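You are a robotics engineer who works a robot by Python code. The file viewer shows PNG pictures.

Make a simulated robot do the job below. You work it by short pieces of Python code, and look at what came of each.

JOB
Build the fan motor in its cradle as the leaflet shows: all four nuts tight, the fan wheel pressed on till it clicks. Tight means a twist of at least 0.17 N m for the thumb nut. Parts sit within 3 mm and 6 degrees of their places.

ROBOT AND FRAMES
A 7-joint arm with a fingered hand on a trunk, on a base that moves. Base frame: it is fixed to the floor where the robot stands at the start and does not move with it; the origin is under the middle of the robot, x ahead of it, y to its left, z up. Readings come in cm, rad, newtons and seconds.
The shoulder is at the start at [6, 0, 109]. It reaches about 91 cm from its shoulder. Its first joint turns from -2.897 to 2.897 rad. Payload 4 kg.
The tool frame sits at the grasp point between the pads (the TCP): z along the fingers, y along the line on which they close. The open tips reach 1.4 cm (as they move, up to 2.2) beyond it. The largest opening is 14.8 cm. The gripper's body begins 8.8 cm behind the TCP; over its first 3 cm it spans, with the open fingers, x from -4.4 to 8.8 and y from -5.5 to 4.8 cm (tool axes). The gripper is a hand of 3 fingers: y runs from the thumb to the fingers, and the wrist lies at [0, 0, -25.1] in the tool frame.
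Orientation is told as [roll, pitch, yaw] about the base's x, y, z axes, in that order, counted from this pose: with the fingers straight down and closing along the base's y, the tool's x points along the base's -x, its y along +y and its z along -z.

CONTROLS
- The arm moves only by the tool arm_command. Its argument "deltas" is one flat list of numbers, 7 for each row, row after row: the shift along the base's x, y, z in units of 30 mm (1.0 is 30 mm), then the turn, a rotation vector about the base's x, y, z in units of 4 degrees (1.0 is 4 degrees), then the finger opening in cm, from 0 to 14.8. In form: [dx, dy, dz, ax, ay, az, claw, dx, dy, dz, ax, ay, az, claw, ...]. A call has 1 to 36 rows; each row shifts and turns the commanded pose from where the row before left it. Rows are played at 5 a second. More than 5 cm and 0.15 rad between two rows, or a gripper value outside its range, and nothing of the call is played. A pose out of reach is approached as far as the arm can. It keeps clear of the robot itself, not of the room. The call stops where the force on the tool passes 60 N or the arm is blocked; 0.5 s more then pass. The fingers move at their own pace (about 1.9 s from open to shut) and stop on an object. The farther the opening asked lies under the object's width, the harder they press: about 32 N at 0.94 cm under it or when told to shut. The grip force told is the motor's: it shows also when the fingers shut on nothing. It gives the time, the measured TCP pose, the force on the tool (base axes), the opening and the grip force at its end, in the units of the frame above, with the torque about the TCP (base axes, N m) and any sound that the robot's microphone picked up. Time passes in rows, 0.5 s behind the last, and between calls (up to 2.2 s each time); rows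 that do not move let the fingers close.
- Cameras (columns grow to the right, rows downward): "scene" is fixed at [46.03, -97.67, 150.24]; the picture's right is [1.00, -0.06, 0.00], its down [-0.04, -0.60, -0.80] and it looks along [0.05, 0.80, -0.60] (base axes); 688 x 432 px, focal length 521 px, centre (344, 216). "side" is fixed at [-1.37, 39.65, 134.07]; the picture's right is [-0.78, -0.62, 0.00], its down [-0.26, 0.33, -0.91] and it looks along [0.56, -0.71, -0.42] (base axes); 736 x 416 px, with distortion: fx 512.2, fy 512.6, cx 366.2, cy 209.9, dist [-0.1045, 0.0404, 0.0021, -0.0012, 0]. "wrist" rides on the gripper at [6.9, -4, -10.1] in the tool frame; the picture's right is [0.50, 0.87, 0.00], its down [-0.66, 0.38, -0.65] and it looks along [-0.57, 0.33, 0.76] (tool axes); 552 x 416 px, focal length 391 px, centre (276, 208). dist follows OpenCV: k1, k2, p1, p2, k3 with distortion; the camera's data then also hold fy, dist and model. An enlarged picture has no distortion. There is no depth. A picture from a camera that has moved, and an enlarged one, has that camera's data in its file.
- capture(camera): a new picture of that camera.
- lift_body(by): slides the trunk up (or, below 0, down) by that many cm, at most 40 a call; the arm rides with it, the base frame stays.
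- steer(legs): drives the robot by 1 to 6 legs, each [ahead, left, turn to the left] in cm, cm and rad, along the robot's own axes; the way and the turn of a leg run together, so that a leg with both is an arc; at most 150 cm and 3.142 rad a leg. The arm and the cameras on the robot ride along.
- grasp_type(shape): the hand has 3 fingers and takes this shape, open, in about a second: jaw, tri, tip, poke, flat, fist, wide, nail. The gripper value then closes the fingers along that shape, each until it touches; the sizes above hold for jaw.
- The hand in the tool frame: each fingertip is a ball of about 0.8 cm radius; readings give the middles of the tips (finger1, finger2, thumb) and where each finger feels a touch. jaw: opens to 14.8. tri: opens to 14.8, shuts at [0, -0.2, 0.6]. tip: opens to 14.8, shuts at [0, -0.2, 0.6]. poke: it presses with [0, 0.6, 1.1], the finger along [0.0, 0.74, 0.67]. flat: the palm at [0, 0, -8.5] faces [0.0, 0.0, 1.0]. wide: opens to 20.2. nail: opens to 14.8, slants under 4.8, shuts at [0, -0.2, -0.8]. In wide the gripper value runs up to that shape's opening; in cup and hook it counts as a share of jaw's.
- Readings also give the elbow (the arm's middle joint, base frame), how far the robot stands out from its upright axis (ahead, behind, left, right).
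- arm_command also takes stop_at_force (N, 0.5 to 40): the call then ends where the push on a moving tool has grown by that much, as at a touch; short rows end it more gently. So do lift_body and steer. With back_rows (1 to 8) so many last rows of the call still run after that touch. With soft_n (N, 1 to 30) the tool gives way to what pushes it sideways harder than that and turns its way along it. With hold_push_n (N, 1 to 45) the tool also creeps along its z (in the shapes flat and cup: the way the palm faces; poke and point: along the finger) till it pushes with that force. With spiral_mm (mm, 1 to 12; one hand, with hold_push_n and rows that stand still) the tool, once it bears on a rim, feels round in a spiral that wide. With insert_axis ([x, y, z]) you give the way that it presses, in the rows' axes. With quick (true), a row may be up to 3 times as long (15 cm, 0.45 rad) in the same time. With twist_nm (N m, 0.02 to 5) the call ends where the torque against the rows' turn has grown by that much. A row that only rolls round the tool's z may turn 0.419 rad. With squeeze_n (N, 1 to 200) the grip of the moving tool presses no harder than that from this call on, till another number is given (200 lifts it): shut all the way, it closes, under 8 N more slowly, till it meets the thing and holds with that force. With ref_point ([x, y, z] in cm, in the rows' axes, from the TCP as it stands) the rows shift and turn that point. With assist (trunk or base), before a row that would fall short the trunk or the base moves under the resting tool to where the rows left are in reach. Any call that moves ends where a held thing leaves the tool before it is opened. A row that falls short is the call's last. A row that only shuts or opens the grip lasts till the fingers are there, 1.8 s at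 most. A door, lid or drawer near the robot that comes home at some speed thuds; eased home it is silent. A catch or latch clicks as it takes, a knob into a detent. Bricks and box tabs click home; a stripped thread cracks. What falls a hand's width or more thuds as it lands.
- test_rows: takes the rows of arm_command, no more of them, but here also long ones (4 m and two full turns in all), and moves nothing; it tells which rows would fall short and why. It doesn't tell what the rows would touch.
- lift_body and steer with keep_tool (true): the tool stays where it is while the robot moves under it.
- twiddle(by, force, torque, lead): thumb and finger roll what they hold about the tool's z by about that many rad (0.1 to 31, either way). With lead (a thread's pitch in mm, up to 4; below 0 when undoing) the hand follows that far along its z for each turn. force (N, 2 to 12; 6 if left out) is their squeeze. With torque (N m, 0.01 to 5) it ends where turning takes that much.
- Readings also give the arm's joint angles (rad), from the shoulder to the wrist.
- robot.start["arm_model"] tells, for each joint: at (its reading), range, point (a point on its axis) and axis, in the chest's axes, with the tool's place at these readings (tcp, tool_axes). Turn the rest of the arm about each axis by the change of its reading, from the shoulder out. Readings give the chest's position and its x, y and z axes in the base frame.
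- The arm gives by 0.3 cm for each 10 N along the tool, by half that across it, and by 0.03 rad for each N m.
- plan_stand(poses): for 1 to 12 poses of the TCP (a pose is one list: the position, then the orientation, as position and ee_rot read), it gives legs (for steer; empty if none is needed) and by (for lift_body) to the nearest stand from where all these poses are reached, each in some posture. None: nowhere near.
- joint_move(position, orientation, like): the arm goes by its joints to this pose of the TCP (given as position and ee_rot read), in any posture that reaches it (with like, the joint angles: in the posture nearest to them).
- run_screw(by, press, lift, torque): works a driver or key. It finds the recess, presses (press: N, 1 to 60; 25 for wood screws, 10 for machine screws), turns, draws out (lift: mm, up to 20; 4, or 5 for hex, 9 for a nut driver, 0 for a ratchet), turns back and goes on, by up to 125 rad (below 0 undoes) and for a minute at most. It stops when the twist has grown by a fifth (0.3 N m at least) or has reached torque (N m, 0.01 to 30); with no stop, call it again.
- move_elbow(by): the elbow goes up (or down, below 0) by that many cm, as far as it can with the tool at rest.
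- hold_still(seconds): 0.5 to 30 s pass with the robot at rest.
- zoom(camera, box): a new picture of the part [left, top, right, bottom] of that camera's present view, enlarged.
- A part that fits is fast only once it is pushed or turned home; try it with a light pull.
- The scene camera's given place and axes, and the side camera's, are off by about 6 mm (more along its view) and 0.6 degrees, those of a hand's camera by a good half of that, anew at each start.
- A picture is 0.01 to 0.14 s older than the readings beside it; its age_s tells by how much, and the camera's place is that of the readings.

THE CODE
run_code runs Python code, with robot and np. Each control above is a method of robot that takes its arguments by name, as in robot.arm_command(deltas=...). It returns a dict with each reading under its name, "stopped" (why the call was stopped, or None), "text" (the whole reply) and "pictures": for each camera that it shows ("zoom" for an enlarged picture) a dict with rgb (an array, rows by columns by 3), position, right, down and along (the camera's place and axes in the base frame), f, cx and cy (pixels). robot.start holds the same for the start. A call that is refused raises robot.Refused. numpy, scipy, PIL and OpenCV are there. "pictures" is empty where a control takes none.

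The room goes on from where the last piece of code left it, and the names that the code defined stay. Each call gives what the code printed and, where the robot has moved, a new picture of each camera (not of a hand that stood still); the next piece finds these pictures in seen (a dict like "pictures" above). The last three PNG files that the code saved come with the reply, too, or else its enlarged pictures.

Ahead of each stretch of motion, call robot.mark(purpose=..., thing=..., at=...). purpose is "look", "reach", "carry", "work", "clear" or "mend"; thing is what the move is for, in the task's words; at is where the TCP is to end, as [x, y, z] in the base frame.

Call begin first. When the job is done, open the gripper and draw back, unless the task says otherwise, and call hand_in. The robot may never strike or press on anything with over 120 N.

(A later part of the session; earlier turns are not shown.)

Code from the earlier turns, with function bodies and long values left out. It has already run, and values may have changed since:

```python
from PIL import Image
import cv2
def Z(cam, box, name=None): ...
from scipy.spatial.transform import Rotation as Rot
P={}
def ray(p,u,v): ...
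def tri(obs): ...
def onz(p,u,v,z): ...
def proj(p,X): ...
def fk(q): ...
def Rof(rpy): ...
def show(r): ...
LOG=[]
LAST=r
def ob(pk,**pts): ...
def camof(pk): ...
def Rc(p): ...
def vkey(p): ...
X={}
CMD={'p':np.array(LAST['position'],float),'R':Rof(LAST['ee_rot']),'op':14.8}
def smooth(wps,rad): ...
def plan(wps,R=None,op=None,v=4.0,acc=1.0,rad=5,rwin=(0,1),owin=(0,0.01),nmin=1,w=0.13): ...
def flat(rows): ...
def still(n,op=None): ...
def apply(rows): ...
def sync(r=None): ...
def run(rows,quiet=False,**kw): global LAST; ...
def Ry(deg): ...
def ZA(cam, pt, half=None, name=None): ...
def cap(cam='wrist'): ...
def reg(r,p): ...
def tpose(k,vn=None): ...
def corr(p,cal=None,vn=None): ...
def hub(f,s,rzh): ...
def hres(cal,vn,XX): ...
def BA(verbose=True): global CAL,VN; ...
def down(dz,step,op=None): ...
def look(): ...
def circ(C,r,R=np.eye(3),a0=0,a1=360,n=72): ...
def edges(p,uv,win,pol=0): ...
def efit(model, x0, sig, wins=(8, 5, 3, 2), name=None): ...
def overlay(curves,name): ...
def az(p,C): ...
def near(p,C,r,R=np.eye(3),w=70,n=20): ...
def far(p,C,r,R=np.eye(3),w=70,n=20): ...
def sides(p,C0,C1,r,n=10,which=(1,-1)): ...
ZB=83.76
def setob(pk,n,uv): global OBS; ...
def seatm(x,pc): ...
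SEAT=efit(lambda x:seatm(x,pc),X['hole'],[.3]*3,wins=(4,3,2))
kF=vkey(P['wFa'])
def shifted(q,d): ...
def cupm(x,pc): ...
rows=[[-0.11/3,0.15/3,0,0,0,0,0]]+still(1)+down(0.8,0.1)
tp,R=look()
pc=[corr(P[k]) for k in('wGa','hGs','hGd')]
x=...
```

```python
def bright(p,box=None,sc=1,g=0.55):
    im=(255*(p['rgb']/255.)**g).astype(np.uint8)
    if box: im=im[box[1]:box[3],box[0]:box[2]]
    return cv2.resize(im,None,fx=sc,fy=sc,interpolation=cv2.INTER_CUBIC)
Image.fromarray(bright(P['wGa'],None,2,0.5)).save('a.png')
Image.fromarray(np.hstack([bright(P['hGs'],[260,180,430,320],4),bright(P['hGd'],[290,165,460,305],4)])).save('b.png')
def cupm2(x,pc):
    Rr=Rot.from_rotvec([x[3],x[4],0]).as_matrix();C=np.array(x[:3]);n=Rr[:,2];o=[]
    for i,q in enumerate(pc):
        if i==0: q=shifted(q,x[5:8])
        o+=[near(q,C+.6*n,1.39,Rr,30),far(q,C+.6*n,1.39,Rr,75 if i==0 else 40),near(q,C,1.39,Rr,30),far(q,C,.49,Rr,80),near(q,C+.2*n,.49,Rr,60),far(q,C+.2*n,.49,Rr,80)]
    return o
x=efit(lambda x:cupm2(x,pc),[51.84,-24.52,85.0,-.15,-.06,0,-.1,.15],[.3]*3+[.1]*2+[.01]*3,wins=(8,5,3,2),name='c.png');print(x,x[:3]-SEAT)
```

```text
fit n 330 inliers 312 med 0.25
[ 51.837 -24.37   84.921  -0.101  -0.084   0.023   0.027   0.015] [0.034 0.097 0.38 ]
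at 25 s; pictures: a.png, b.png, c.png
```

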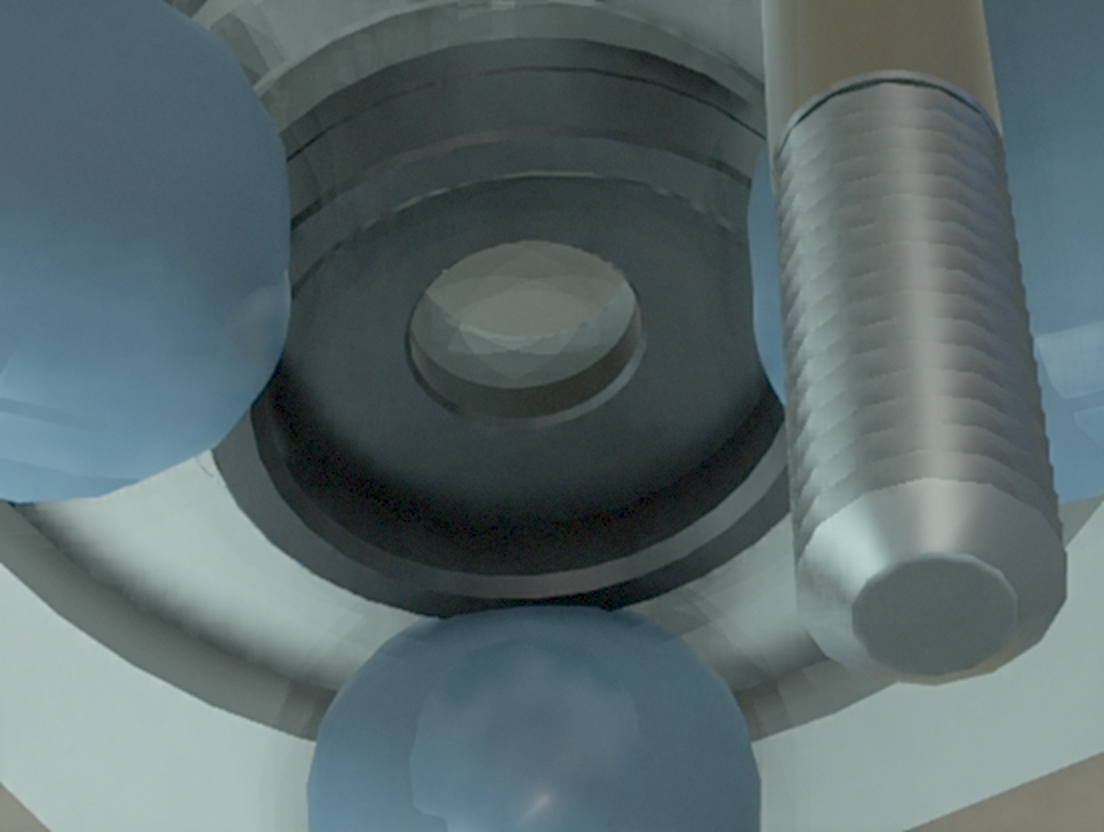

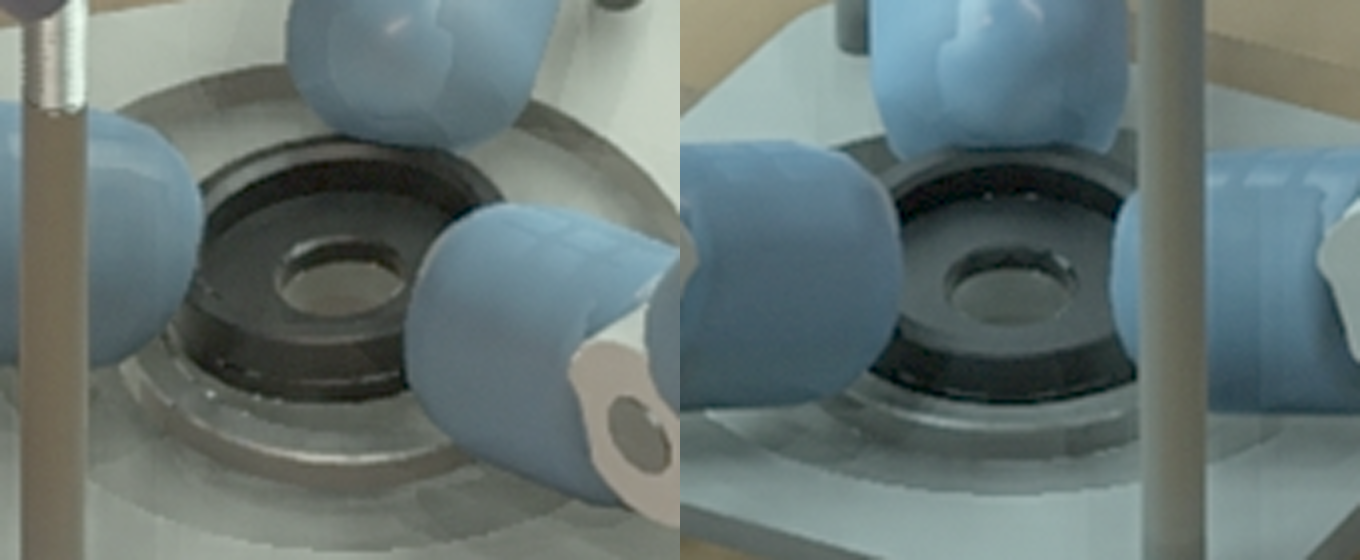

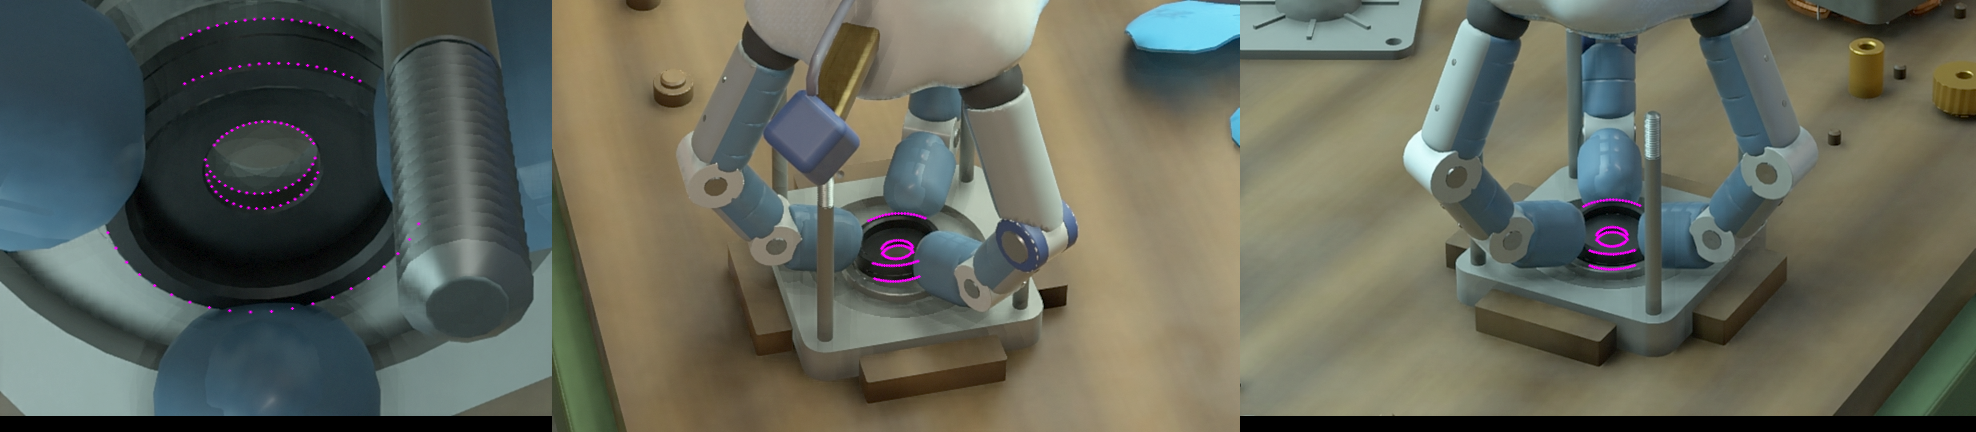

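```python
def basem(x,pc):
    o=[]
    for q in pc: o+=[near(q,[x[0],x[1],x[2]+.29],1.763,w=40),(q,circ([x[0],x[1],x[2]+.4],2.892)),far(q,[x[0],x[1],x[2]],2.892),near(q,[x[0],x[1],x[2]],1.763,w=40)]
    return o
print(efit(lambda x:basem(x,pc[1:]),SEAT,[.1,.1,.005],wins=(3,2))-SEAT)
rows=[[-0.04/3,-0.09/3,0,0,0,0,0]]+still(1)+down(0.4,0.1)
r=run(rows,stop_at_force=3)
tp,R=look();print(tp)
P['wGa']=ZA('wrist',tp+[0,0,.2],70);P['hGs']=ZA('scene',tp+[0,0,1],None);P['hGd']=ZA('side',tp+[0,0,1],None)
pc=[corr(P[k]) for k in('wGa','hGs','hGd')]
for q in pc:q['_c']={}
x=efit(lambda x:cupm2(x,pc),[SEAT[0],SEAT[1],tp[2]-.3,-.07,-.06,0,0,0],[.3]*3+[.1]*2+[.01]*3,wins=(12,8,5,3,2),name='c.png');print(x,x[:3]-SEAT)
Image.fromarray(bright(P['wGa'],None,1.5,0.5)).save('a.png')
```

```text
fit n 214 inliers 171 med 0.33
[ 0.025  0.049 -0.002]
t: 26.9
position: [51.79, -24.18, 85.09]
ee_rot: [0.001, -0.005, 0.699]
force: [0.6, -0.1, -0.4]
ft_torque: [-0.02, -0.01, -0.01]
opening: 2.34
gripper_force: 4.7
fingertips: [[1.57, 0.85, -0.75], [-1.62, 0.74, -0.93], [0.02, -2.14, -0.75]]
touch: [[1.2, 0.51, -0.2], [-1.12, 0.58, -0.2], [-0.05, -1.65, -0.24]]
joint angles: [-0.274, 0.435, -0.145, 2.285, 0.154, 0.428, -2.082]
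joints allow a turn about the tool's z of: [6.109, -2.094]
stopped in row 6: the force on the tool changed by as much as was asked; the commanded pose now lies on the row's line, as far along as the tool got
  meas-cmd [0.09 0.08 0.24] [0. 0. 0.] stopped: stopped in row 6: the force on the tool changed by as much as was asked; the commanded pose now lies on the row's line, as far along as the tool got
[ 51.724 -24.215  85.123]
  fit n 314 inliers 273 med 0.28
[ 51.807 -24.386  84.674   0.008  -0.002   0.022   0.009   0.002] [0.005 0.081 0.133]
at 27 s; pictures: scene, wrist, side, c.png, a.png
```

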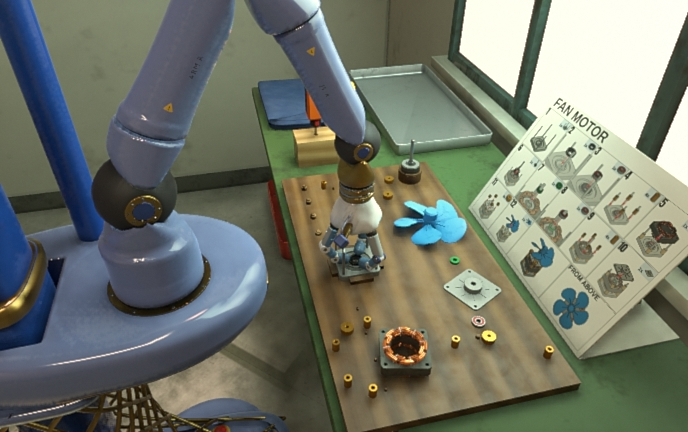

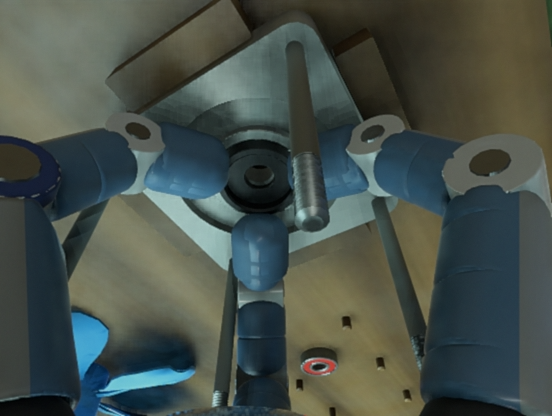

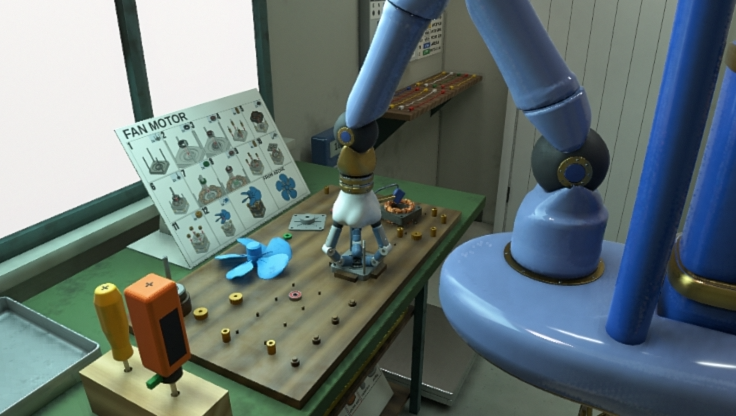

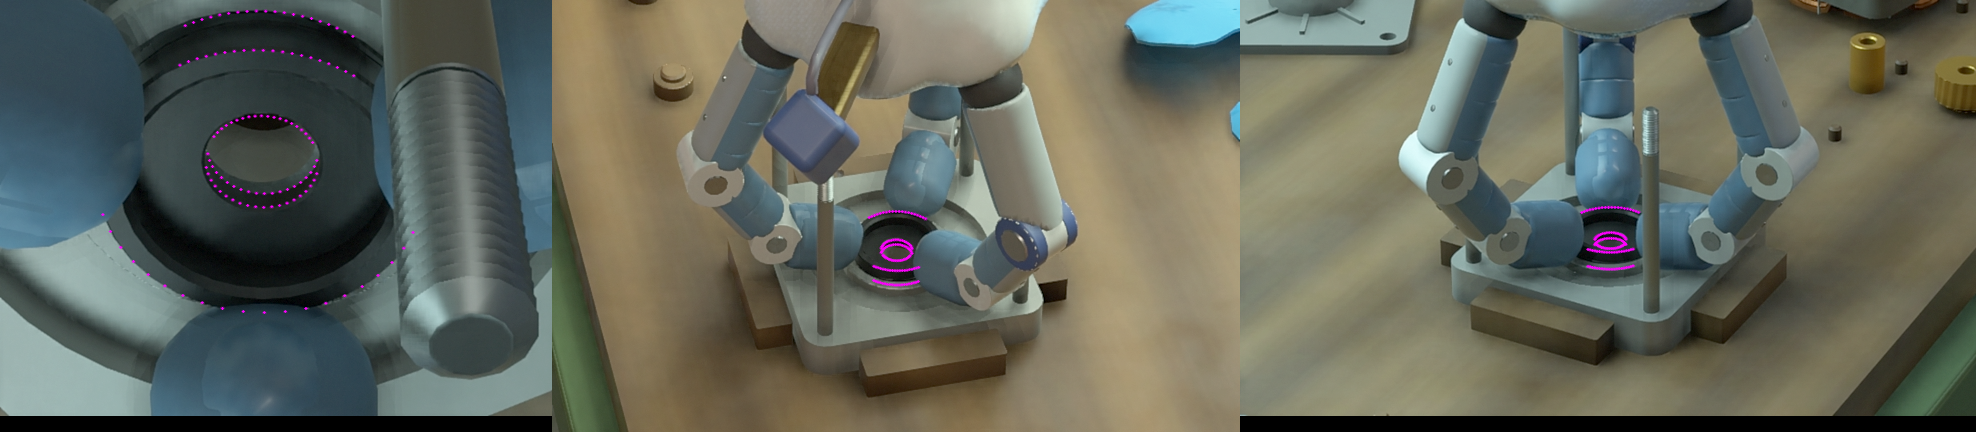

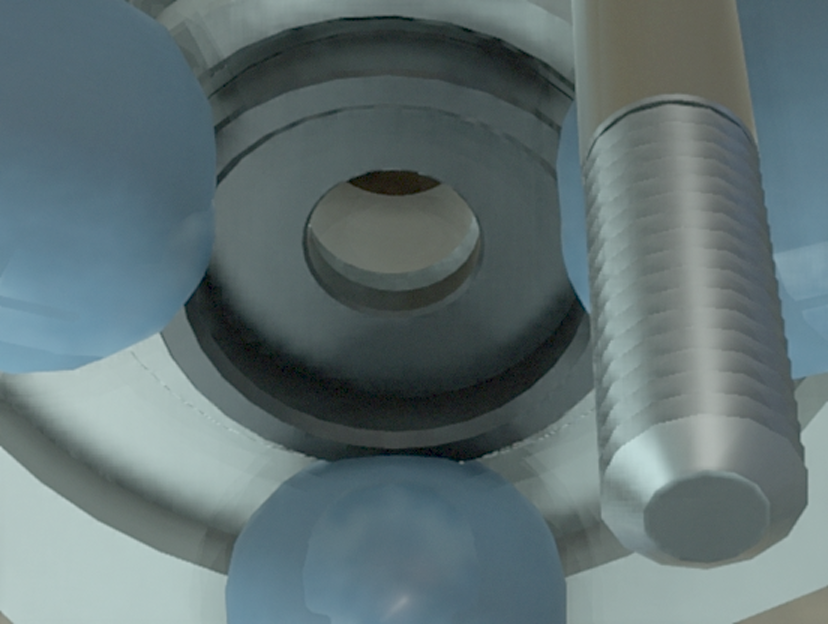

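```python
robot.mark(purpose='work',thing='bearing cup',at=[51.75,-24.2,84.9])
r=run(down(0.3,0.1),stop_at_force=7)
robot.mark(purpose='clear',thing='bearing cup',at=[51.75,-24.2,86])
r=run([[0,0,0,0,0,0,3.3]]+plan([CMD['p']+[0,0,1.0]],op=3.3,v=.5,acc=.5))
tp,R=look();print(tp)
P['wGa']=ZA('wrist',SEAT+[0,0,.3],70);P['hGs']=ZA('scene',SEAT+[0,0,1],None);P['hGd']=ZA('side',SEAT+[0,0,1],None)
pc=[corr(P[k]) for k in('wGa','hGs','hGd')]
for q in pc:q['_c']={}
def cupm3(x,pc):
    Rr=Rot.from_rotvec([x[3],x[4],0]).as_matrix();C=np.array(x[:3]);n=Rr[:,2];o=[]
    for i,q in enumerate(pc):
        if i==0: q=shifted(q,x[5:8])
        o+=[near(q,C+.6*n,1.39,Rr,50),far(q,C+.6*n,1.39,Rr,75),near(q,C+.2*n,.49,Rr,60),far(q,C+.2*n,.49,Rr,80)]
    return o
x=efit(lambda x:cupm3(x,pc),[SEAT[0],SEAT[1]+.05,SEAT[2],0,0,0,0,0],[.3]*3+[.1]*2+[.01]*3,wins=(8,5,3,2),name='c.png');print(x,x[:3]-SEAT)
print(efit(lambda x:basem(x,pc[1:]),SEAT,[.1,.1,.005],wins=(3,2))-SEAT)
Image.fromarray(bright(P['wGa'],None,1.5,0.5)).save('a.png')
```

```text
t: 27.9
position: [51.64, -24.17, 85.01]
ee_rot: [0.001, -0.002, 0.702]
force: [0.6, 0.7, 6.4]
ft_torque: [0.03, 0.0, -0.02]
opening: 2.39
gripper_force: 4.9
fingertips: [[1.63, 0.95, -0.86], [-1.62, 0.74, -0.93], [0.0, -2.13, -0.88]]
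touch: [[1.2, 0.6, -0.2], [-1.25, 0.6, -0.24], [0.0, -1.6, -0.23]]
joint angles: [-0.271, 0.438, -0.143, 2.286, 0.154, 0.422, -2.086]
joints allow a turn about the tool's z of: [6.109, -2.094]
  meas-cmd [-0.15  0.01  0.22] [-0.002  0.002  0.003] stopped: None
t: 30.2
position: [51.61, -24.4, 85.85]
ee_rot: [0.002, -0.003, 0.7]
force: [0.9, -0.3, -0.7]
ft_torque: [-0.03, -0.01, -0.01]
opening: 3.23
gripper_force: 0.0
fingertips: [[2.04, 1.22, -0.92], [-2.14, 1.23, -0.83], [-0.05, -2.46, -0.88]]
joint angles: [-0.274, 0.412, -0.148, 2.286, 0.143, 0.449, -2.077]
joints allow a turn about the tool's z of: [6.109, -2.094]
  meas-cmd [-0.18 -0.22  0.06] [-0.001  0.002  0.001] stopped: None
[ 51.599 -24.363  85.825]
  fit n 193 inliers 140 med 0.44
[ 51.791 -24.282  84.467  -0.015  -0.017   0.063   0.081   0.002] [-0.011  0.185 -0.075]
  fit n 203 inliers 186 med 0.19
[0.021 0.042 0.001]
at 30 s; pictures: scene, wrist, side, c.png, a.png
```

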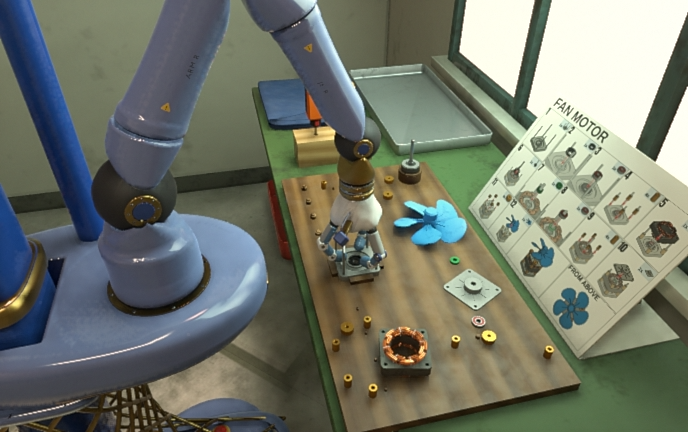

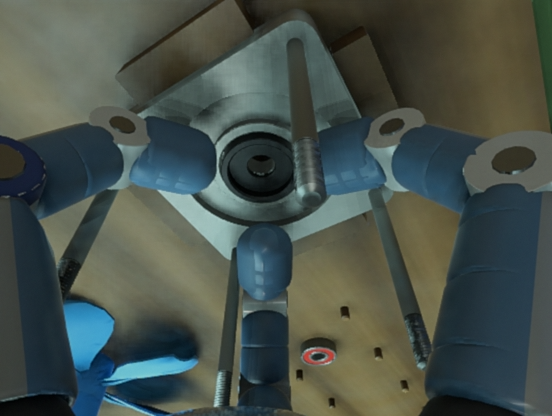

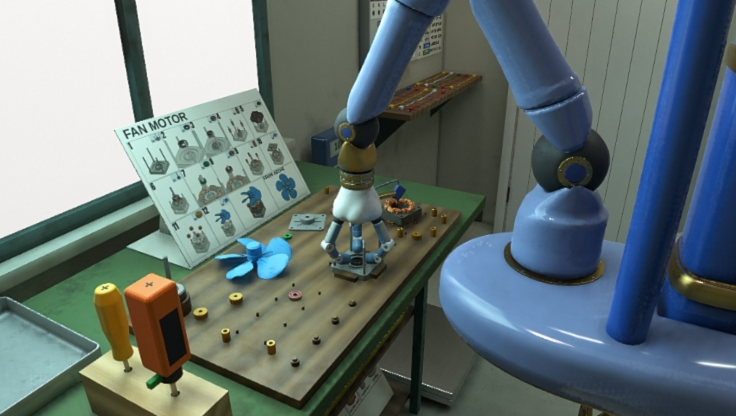

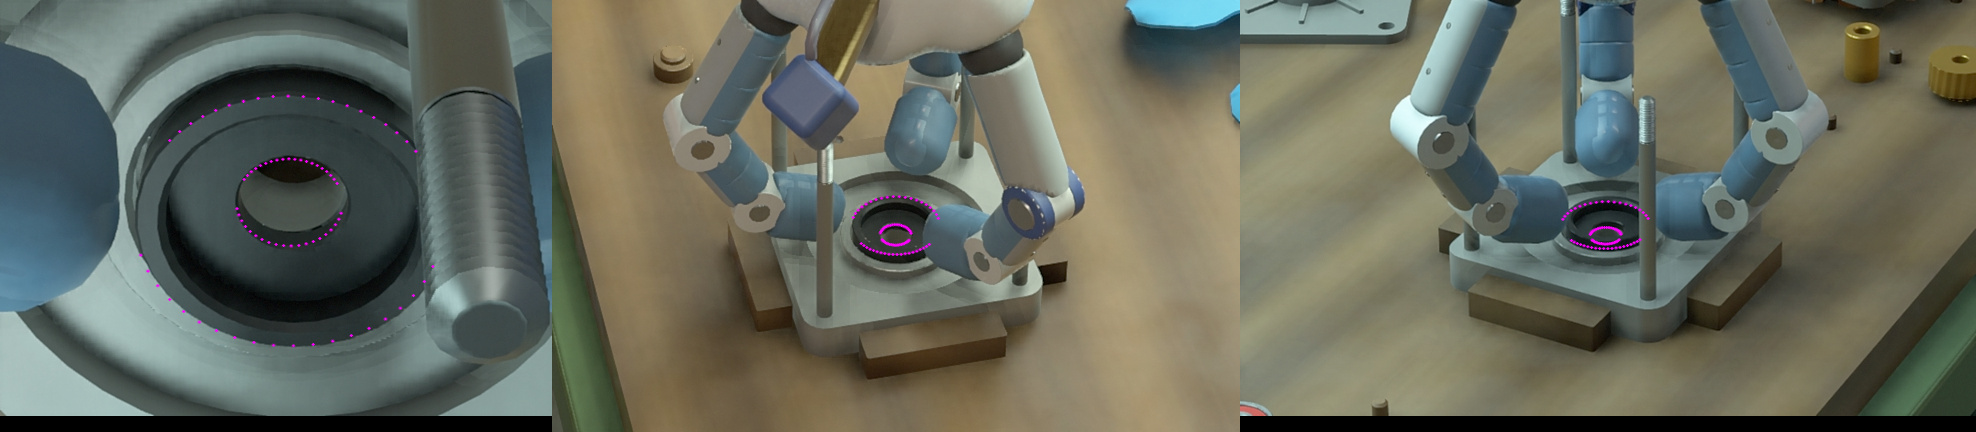

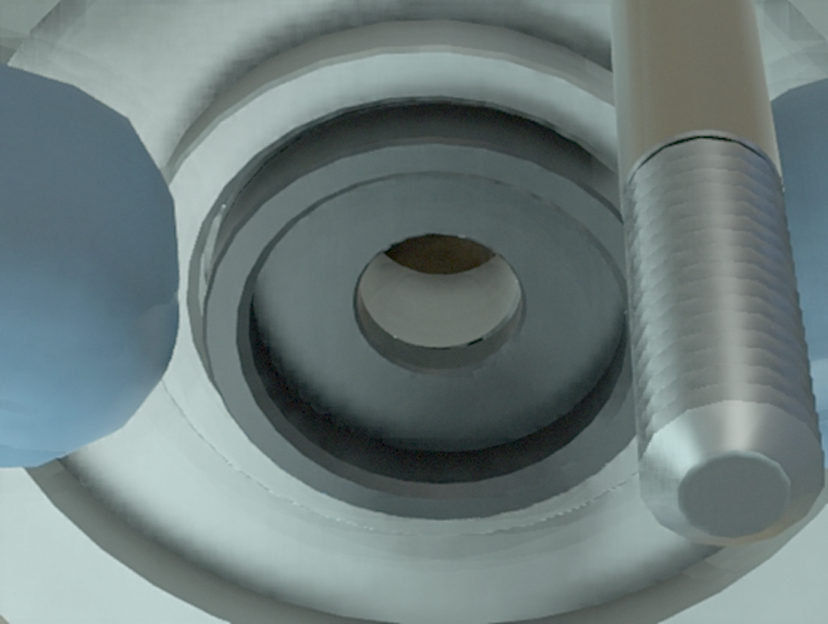

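```python
SEAT=SEAT+[0.022,0.045,0]
c1=corr(P['s1']);c4=corr(P['s4']);c5=corr(P['s5']);d2=corr(P['d2']);d6=corr(P['d6'])
print(tri([(c1,498,267),(corr(P['d3']),592,183)]),tri([(c1,168,292),(d6,477,121)]))
PEG=[onz(c1,u,v,ZB+.68) for u,v in[(289,136),(319,209),(350,288),(384,373),(428,118),(462,190),(498,267),(537,350)]]
PEG+=[onz(c4,u,v,ZB+.4) for u,v in[(254,103),(299,230),(348,369)]]+[onz(d2,385,377,ZB+.4),onz(c5,219,230,ZB+.6)]
PEG=np.array(PEG);print(PEG)
BIG=np.array([onz(c1,u,v,ZB+1.2) for u,v in[(114,124),(140,205),(168,292),(199,393)]]);print(BIG)
import matplotlib;matplotlib.use('Agg');import matplotlib.pyplot as plt
```

```text
(array([55.78 , -7.455, 84.348]), [np.float64(0.022177067694085718), np.float64(0.02217706769410432)]) (array([43.905, -9.122, 84.883]), [np.float64(0.0015168865516194622), np.float64(0.0015168865516381905)])
[[ 48.564   1.229  84.44 ]
 [ 49.486  -3.663  84.44 ]
 [ 50.366  -8.608  84.44 ]
 [ 51.27  -13.566  84.44 ]
 [ 53.947   2.21   84.44 ]
 [ 54.853  -2.697  84.44 ]
 [ 55.746  -7.604  84.44 ]
 [ 56.652 -12.539  84.44 ]
 [ 52.289 -41.08   84.16 ]
 [ 53.302 -46.544  84.16 ]
 [ 54.292 -51.923  84.16 ]
 [ 51.288 -35.676  84.16 ]
 [ 70.378 -42.875  84.36 ]]
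[[ 41.929   1.596  84.96 ]
 [ 42.918  -3.825  84.96 ]
 [ 43.905  -9.228  84.96 ]
 [ 44.912 -15.01   84.96 ]]
Traceback (most recent call last):
  File "code33", line 9, in <module>
    import matplotlib;matplotlib.use('Agg');import matplotlib.pyplot as plt
    ^^^^^^^^^^^^^^^^^
ModuleNotFoundError: No module named 'matplotlib'
at 30 s; pictures: none, as the robot has not moved
```

```python
def brief(r):
    print('t',r['t'],'pos',r['position'],'F',r['force'],'op',r['opening'],'gf',r['gripper_force'],'tips',r['fingertips'],'touch',r.get('touch'),[l for l in r['text'].split('\n') if 'sound' in l or 'click' in l or 'thud' in l])
_run=run
def run(rows,**kw):
    global LAST
    r=robot.arm_command(deltas=flat(rows),**kw);LAST=r;LOG.append(r);apply(rows)
    keep=[l for l in r['text'].split('\n') if not l.startswith(('chest','stands','trunk','elbow','shape','robot x','joint','ee_rot','t:'))]
    print('t=%.1f'%r['t'],' | '.join(keep))
    print('  meas-cmd',np.array(r['position'])-CMD['p'],Rot.from_matrix(Rof(r['ee_rot'])@CMD['R'].T).as_rotvec())
    if r['stopped']:
        if np.abs(np.array(r['position'])-CMD['p'])[:2].max()>0.6: CMD['p']=np.array(r['position'],float)
        else: CMD['p'][2]=r['position'][2]
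    return r
B=X['brg1'].copy()
robot.mark(purpose='reach',thing='lower bearing',at=[B[0],B[1],83.8])
p0=CMD['p'].copy()
rows=plan([[p0[0],p0[1],95],[B[0],B[1],95],[B[0],B[1],84.2]],R=Ry(69),op=3.3,v=3.0,acc=0.7,rad=[2.2,4],rwin=(0.3,0.75))
print(len(rows));r=run(rows)
tp,R=look();print(tp,B)
P['wHa']=ZA('wrist',B,110,'a.png');P['hHs']=ZA('scene',B,None,'b.png')
```

```text
15
t=33.7 position: [53.69, -10.0, 84.04] | force: [-0.5, 0.0, 0.0] | ft_torque: [0.02, 0.02, -0.01] | opening: 3.23 | gripper_force: 0.1 | fingertips: [[2.04, 1.22, -0.92], [-2.14, 1.23, -0.83], [-0.05, -2.46, -0.88]]
  meas-cmd [-0.054 -0.009 -0.16 ] [-0.001  0.    -0.001]
[53.69  -9.969 84.177] [53.744 -9.991 84.438]
at 34 s; pictures: scene, wrist, side, a.png, b.png
```

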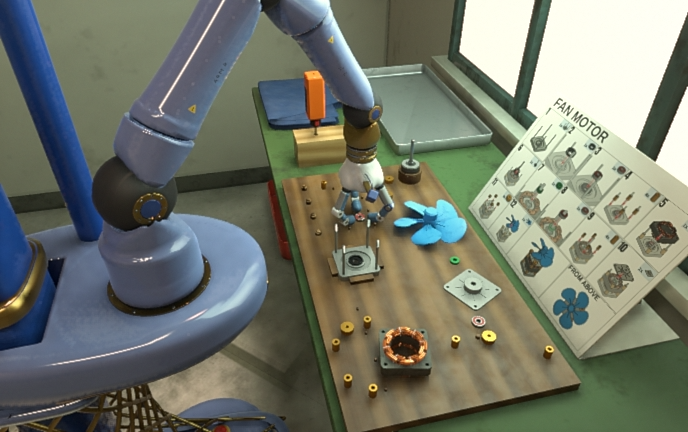

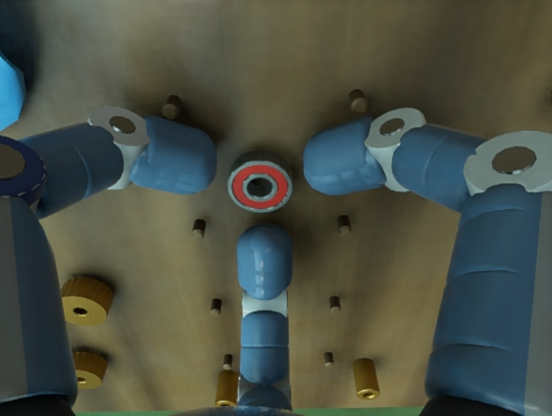

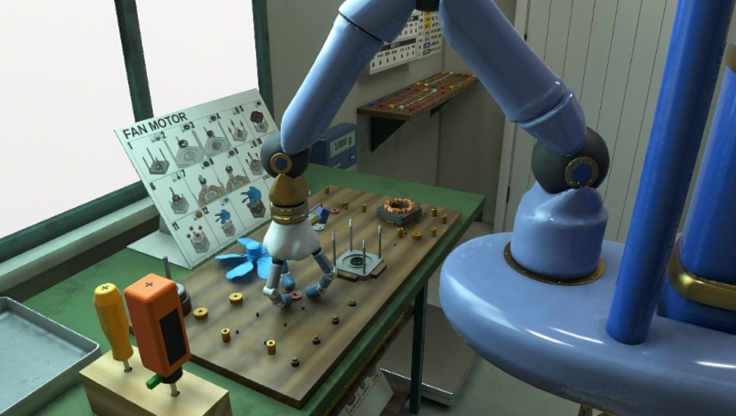

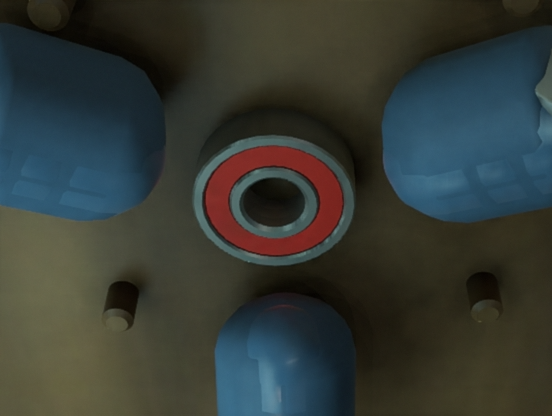

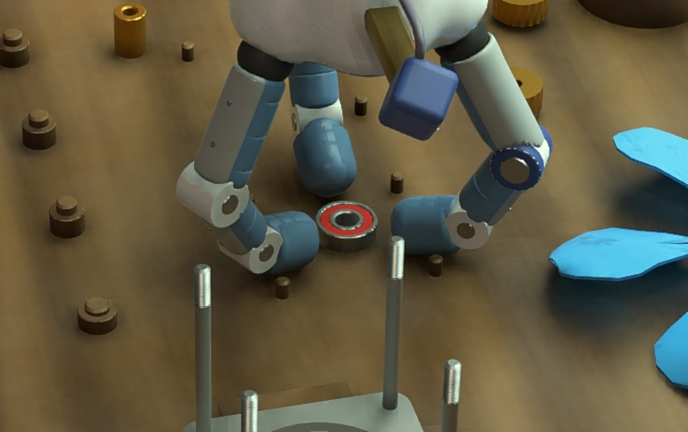

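```python
q=corr(P['wHa'])
x=efit(lambda x:[(q,circ(x[:3],1.08)),(q,circ(x[:3],x[3])),(q,circ(x[:3],x[4])),(q,circ(x[:3],x[5]))],list(onz(q,274,203,84.46))+[.93,.6,.45],[.3,.3,.001,.1,.1,.1],wins=(5,3,2),name='a.png');print(x)
ob('wHa',brg1=proj(q,x[:3]));BR=x[3:]
robot.mark(purpose='reach',thing='lower bearing',at=[B[0],B[1],83.72])
r=run(plan([CMD['p']+[0.04,0,-0.42]],v=.25,acc=.3)+still(1),stop_at_force=4)
r=run(still(5,0.0),squeeze_n=3,hold_push_n=3)
tp,R=look();print(tp);P['wIa']=ZA('wrist',tp+[0,0,.6],60,'b.png')
```

```text
fit n 283 inliers 260 med 0.33
[ 53.79  -10.075  84.46    0.932   0.581   0.414]
t=34.6 position: [53.54, -10.0, 83.68] | force: [0.9, -0.2, 0.1] | ft_torque: [-0.03, -0.03, 0.0] | opening: 3.23 | gripper_force: 0.0 | fingertips: [[2.04, 1.22, -0.92], [-2.14, 1.23, -0.83], [-0.05, -2.46, -0.88]]
  meas-cmd [-0.244 -0.009 -0.1  ] [-0.001  0.    -0.001]
t=37.2 position: [53.61, -10.04, 83.8] | force: [0.2, 1.7, 3.0] | mean force: [0.02, 1.0, 2.76] | ft_torque: [0.04, 0.04, 0.01] | opening: 2.03 | gripper_force: 3.1 | fingertips: [[1.45, 0.73, -0.95], [-1.48, 0.84, -0.88], [0.0, -1.78, -0.97]] | touch: [[0.89, 0.6, -0.8], [-1.19, 0.65, -0.53], [-0.01, -1.25, -0.66]]
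  meas-cmd [-0.174 -0.049  0.02 ] [ 0.001 -0.    -0.001]
[53.645 -9.988 83.757]
at 37 s; pictures: scene, wrist, side, a.png, b.png
```

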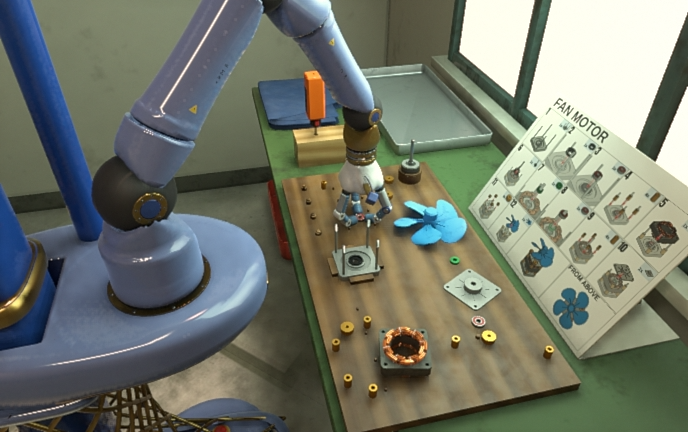

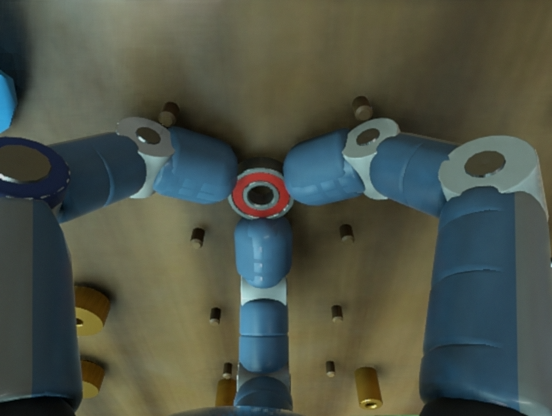

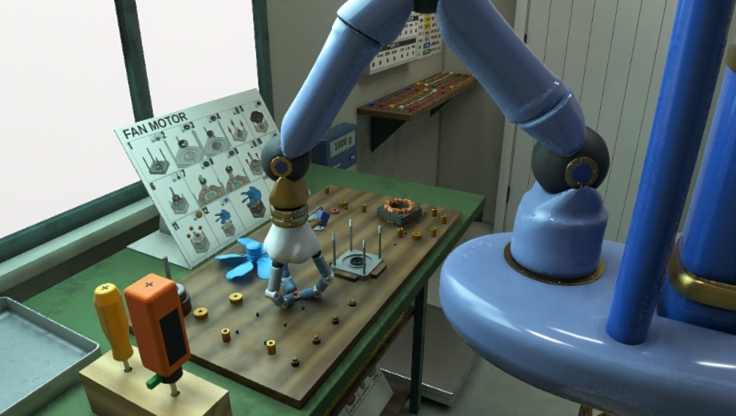

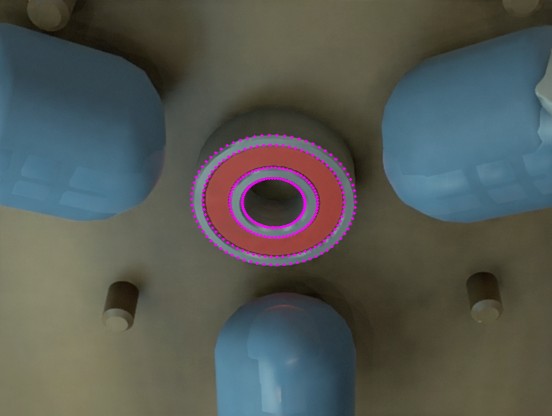

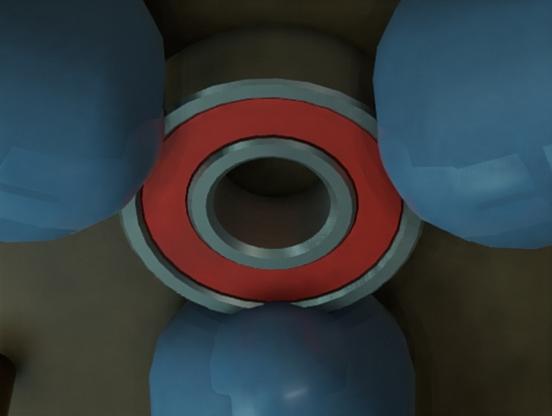

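```python
q=corr(P['wIa'])
x=efit(lambda x:[near(q,x[:3],BR[0],w=50),far(q,x[:3],BR[0],w=90),(q,circ(x[:3],BR[1])),(q,circ(x[:3],BR[2]))],list(onz(q,272,206,tp[2]+.7)),[.3,.3,.001],wins=(8,5,3,2));print(x,R.T@(x-tp))
inh=R.T@(x-tp)
tg=SEAT[:2]-(Ry(40.3)@inh)[:2]-[-0.12,0.0];print(tg)
robot.mark(purpose='carry',thing='lower bearing',at=[SEAT[0],SEAT[1],85.6])
p0=CMD['p'].copy()
rows=plan([[p0[0],p0[1],95],[tg[0],tg[1],95],[tg[0],tg[1],85.7]],R=Ry(40.3),v=2.6,acc=0.55,rad=[4,2.0],rwin=(0.15,0.6))
print(len(rows));r=run(rows)
def three(pt,half=60):
    look();ps=[ZA('wrist',pt,half),ZA('scene',pt,None),ZA('side',pt,None)];pc=[corr(p) for p in ps]
    for q in pc:q['_c']={}
    return pc
tp,R=look();pc=three(tp+[0,0,.3])
def brgm(x,pc):
    Rr=Rot.from_rotvec([x[3],x[4],0]).as_matrix();C=np.array(x[:3]);n=Rr[:,2];o=[]
    for i,q in enumerate(pc):
        if i==0: q=shifted(q,x[5:8])
        o+=[near(q,C+.7*n,BR[0],Rr,45),far(q,C+.7*n,BR[0],Rr,60),(q,circ(C+.7*n,BR[1],Rr,n=36)),near(q,C,1.09,Rr,25,10)]
    return o
x=efit(lambda x:brgm(x,pc),list(tp+R@inh-[0,0,.75])+[0,0,0,0,0],[.3]*3+[.1]*2+[.02]*3,wins=(12,8,5,3,2),name='c.png');print(x,x[:3]-SEAT)
```

```text
fit n 165 inliers 129 med 0.33
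[ 53.701 -10.102  84.457] [ 0.086 -0.092 -0.7  ]
[ 51.95  -24.296]
18
t=41.1 position: [51.9, -24.33, 85.7] | force: [-0.3, -0.2, 0.9] | ft_torque: [0.03, -0.02, -0.03] | opening: 2.01 | gripper_force: 2.6 | fingertips: [[1.54, 0.77, -0.73], [-1.4, 0.82, -0.87], [0.0, -1.78, -0.97]] | touch: [[0.9, 0.49, -0.81], [-0.97, 0.55, -0.72], [0.12, -1.24, -0.63]]
  meas-cmd [-0.05  -0.034  0.   ] [-0.001 -0.002  0.001]
  fit n 246 inliers 207 med 0.35
[ 51.973 -24.407  85.625   0.034  -0.02    0.074  -0.054   0.06 ] [0.149 0.015 1.084]
at 41 s; pictures: scene, wrist, side, c.png
```

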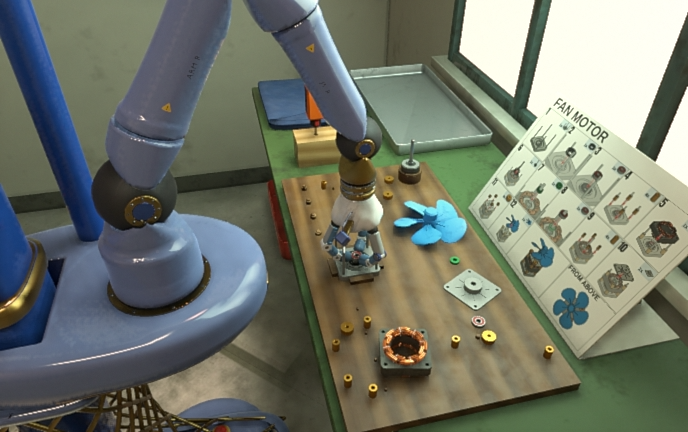

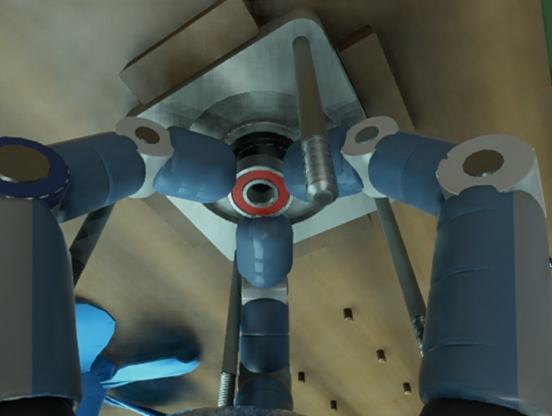

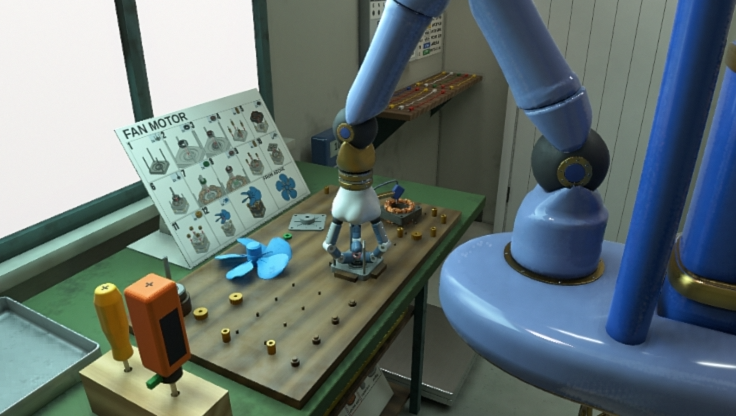

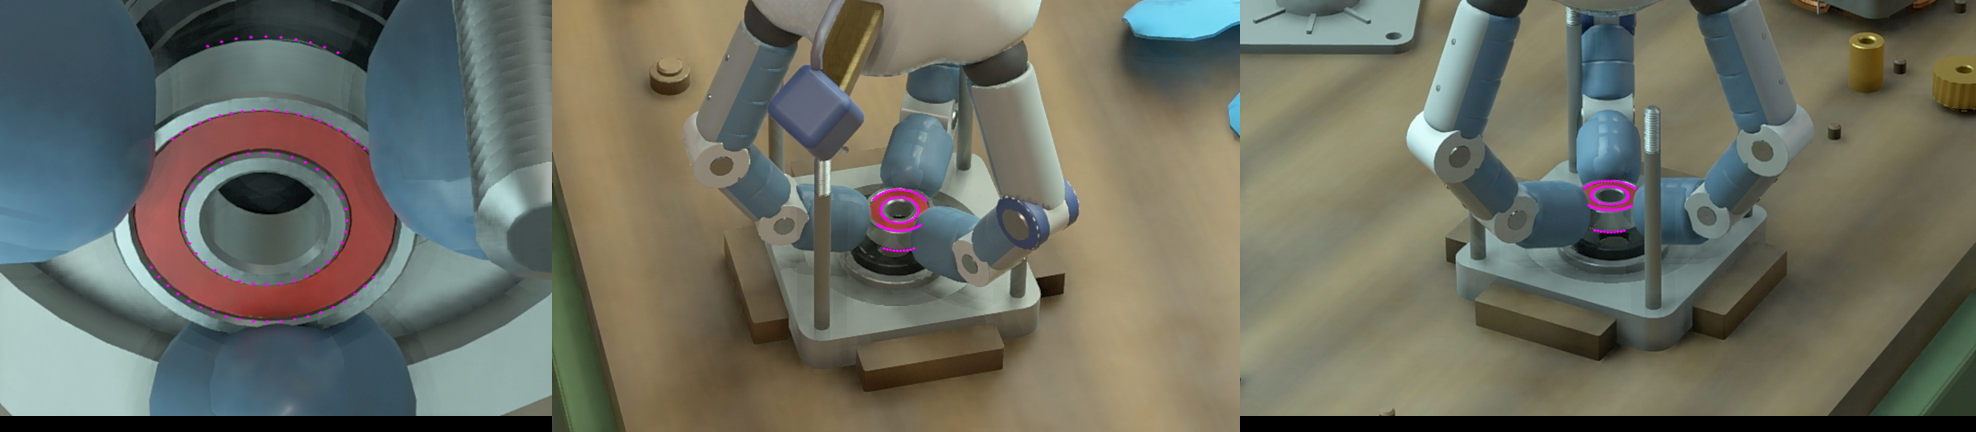

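```python
robot.mark(purpose='carry',thing='lower bearing',at=[51.75,-24.33,85.0])
r=run([[-0.15/3,-0.015/3,0,0,0,0,0]]+down(0.3,0.15)+down(0.6,0.1),stop_at_force=3)
tp,R=look();pc=three(tp+[0,0,.3])
x=efit(lambda x:brgm(x,pc),[SEAT[0],SEAT[1],tp[2]-.08,0,0,0,0,0],[.3]*3+[.1]*2+[.02]*3,wins=(12,8,5,3,2),name='c.png');print(x,x[:3]-SEAT)
```

```text
t=43.0 position: [51.71, -24.27, 85.31] | force: [-0.3, 0.8, 1.9] | ft_torque: [-0.01, 0.0, -0.01] | opening: 2.01 | gripper_force: 2.7 | fingertips: [[1.44, 0.81, -0.92], [-1.53, 0.75, -0.87], [0.0, -1.78, -0.97]] | touch: [[0.87, 0.48, -0.69], [-0.88, 0.44, -0.41], [0.04, -1.18, -0.68]] | stopped in row 7: the force on the tool changed by as much as was asked; the commanded pose now lies on the row's line, as far along as the tool got
  meas-cmd [-0.09   0.041  0.51 ] [-0.001 -0.002  0.001]
  fit n 232 inliers 199 med 0.29
[ 51.735 -24.358  85.16    0.002   0.024   0.038  -0.043   0.037] [-0.089  0.064  0.618]
at 43 s; pictures: scene, wrist, side, c.png
```

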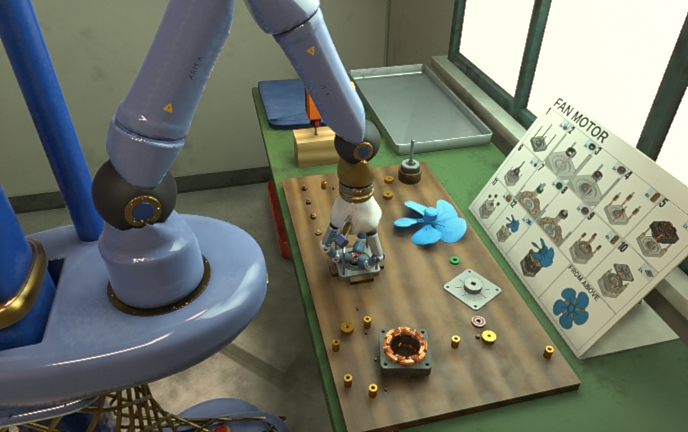

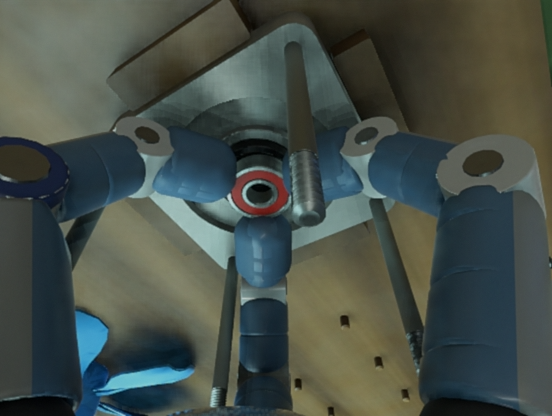

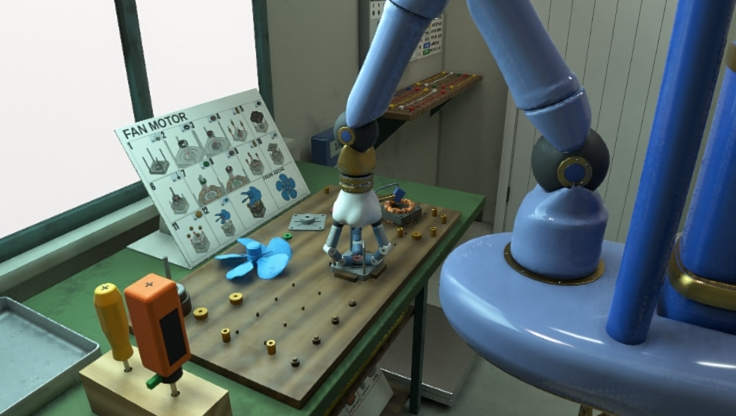

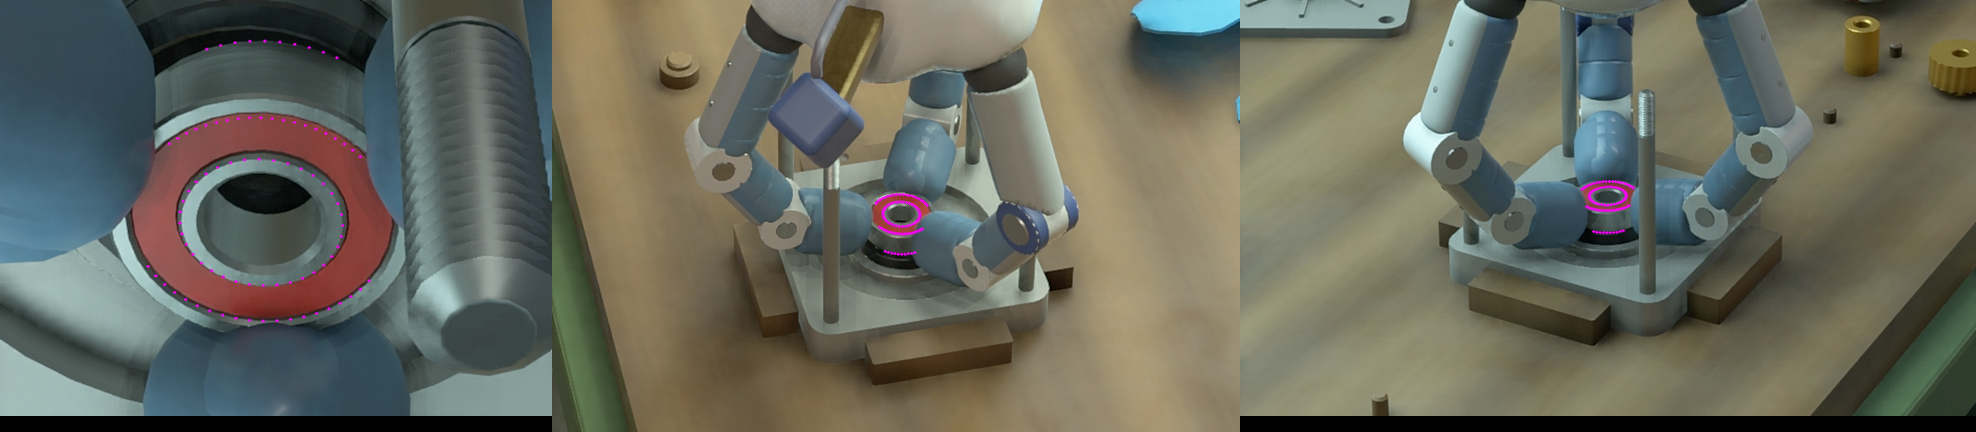

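```python
r=run([[0.085/3,-0.06/3,0.03/3,0,0,0,0]]+still(1)+down(0.5,0.1),stop_at_force=3.5)
tp,R=look();pc=three(tp+[0,0,.3])
x=efit(lambda x:brgm(x,pc),[SEAT[0],SEAT[1],tp[2]-.12,0,0,0,0,0],[.3]*3+[.1]*2+[.02]*3,wins=(12,8,5,3,2),name='c.png');print(x,x[:3]-SEAT)
```

```text
t=44.6 position: [51.8, -24.25, 85.22] | force: [0.1, -0.7, 1.6] | ft_torque: [0.04, -0.01, -0.05] | opening: 2.03 | gripper_force: 2.7 | fingertips: [[1.44, 0.81, -0.92], [-1.53, 0.75, -0.87], [0.0, -1.78, -0.97]] | touch: [[0.9, 0.47, -0.66], [-0.91, 0.57, -0.34], [0.0, -1.18, -0.7]] | stopped in row 5: the force on the tool changed by as much as was asked; the commanded pose now lies on the row's line, as far along as the tool got
  meas-cmd [-0.085  0.121  0.38 ] [ 0.001 -0.001  0.001]
  fit n 251 inliers 223 med 0.35
[ 51.893 -24.47   85.153   0.002  -0.016   0.038   0.002  -0.012] [ 0.069 -0.048  0.612]
at 45 s; pictures: scene, wrist, side, c.png
```

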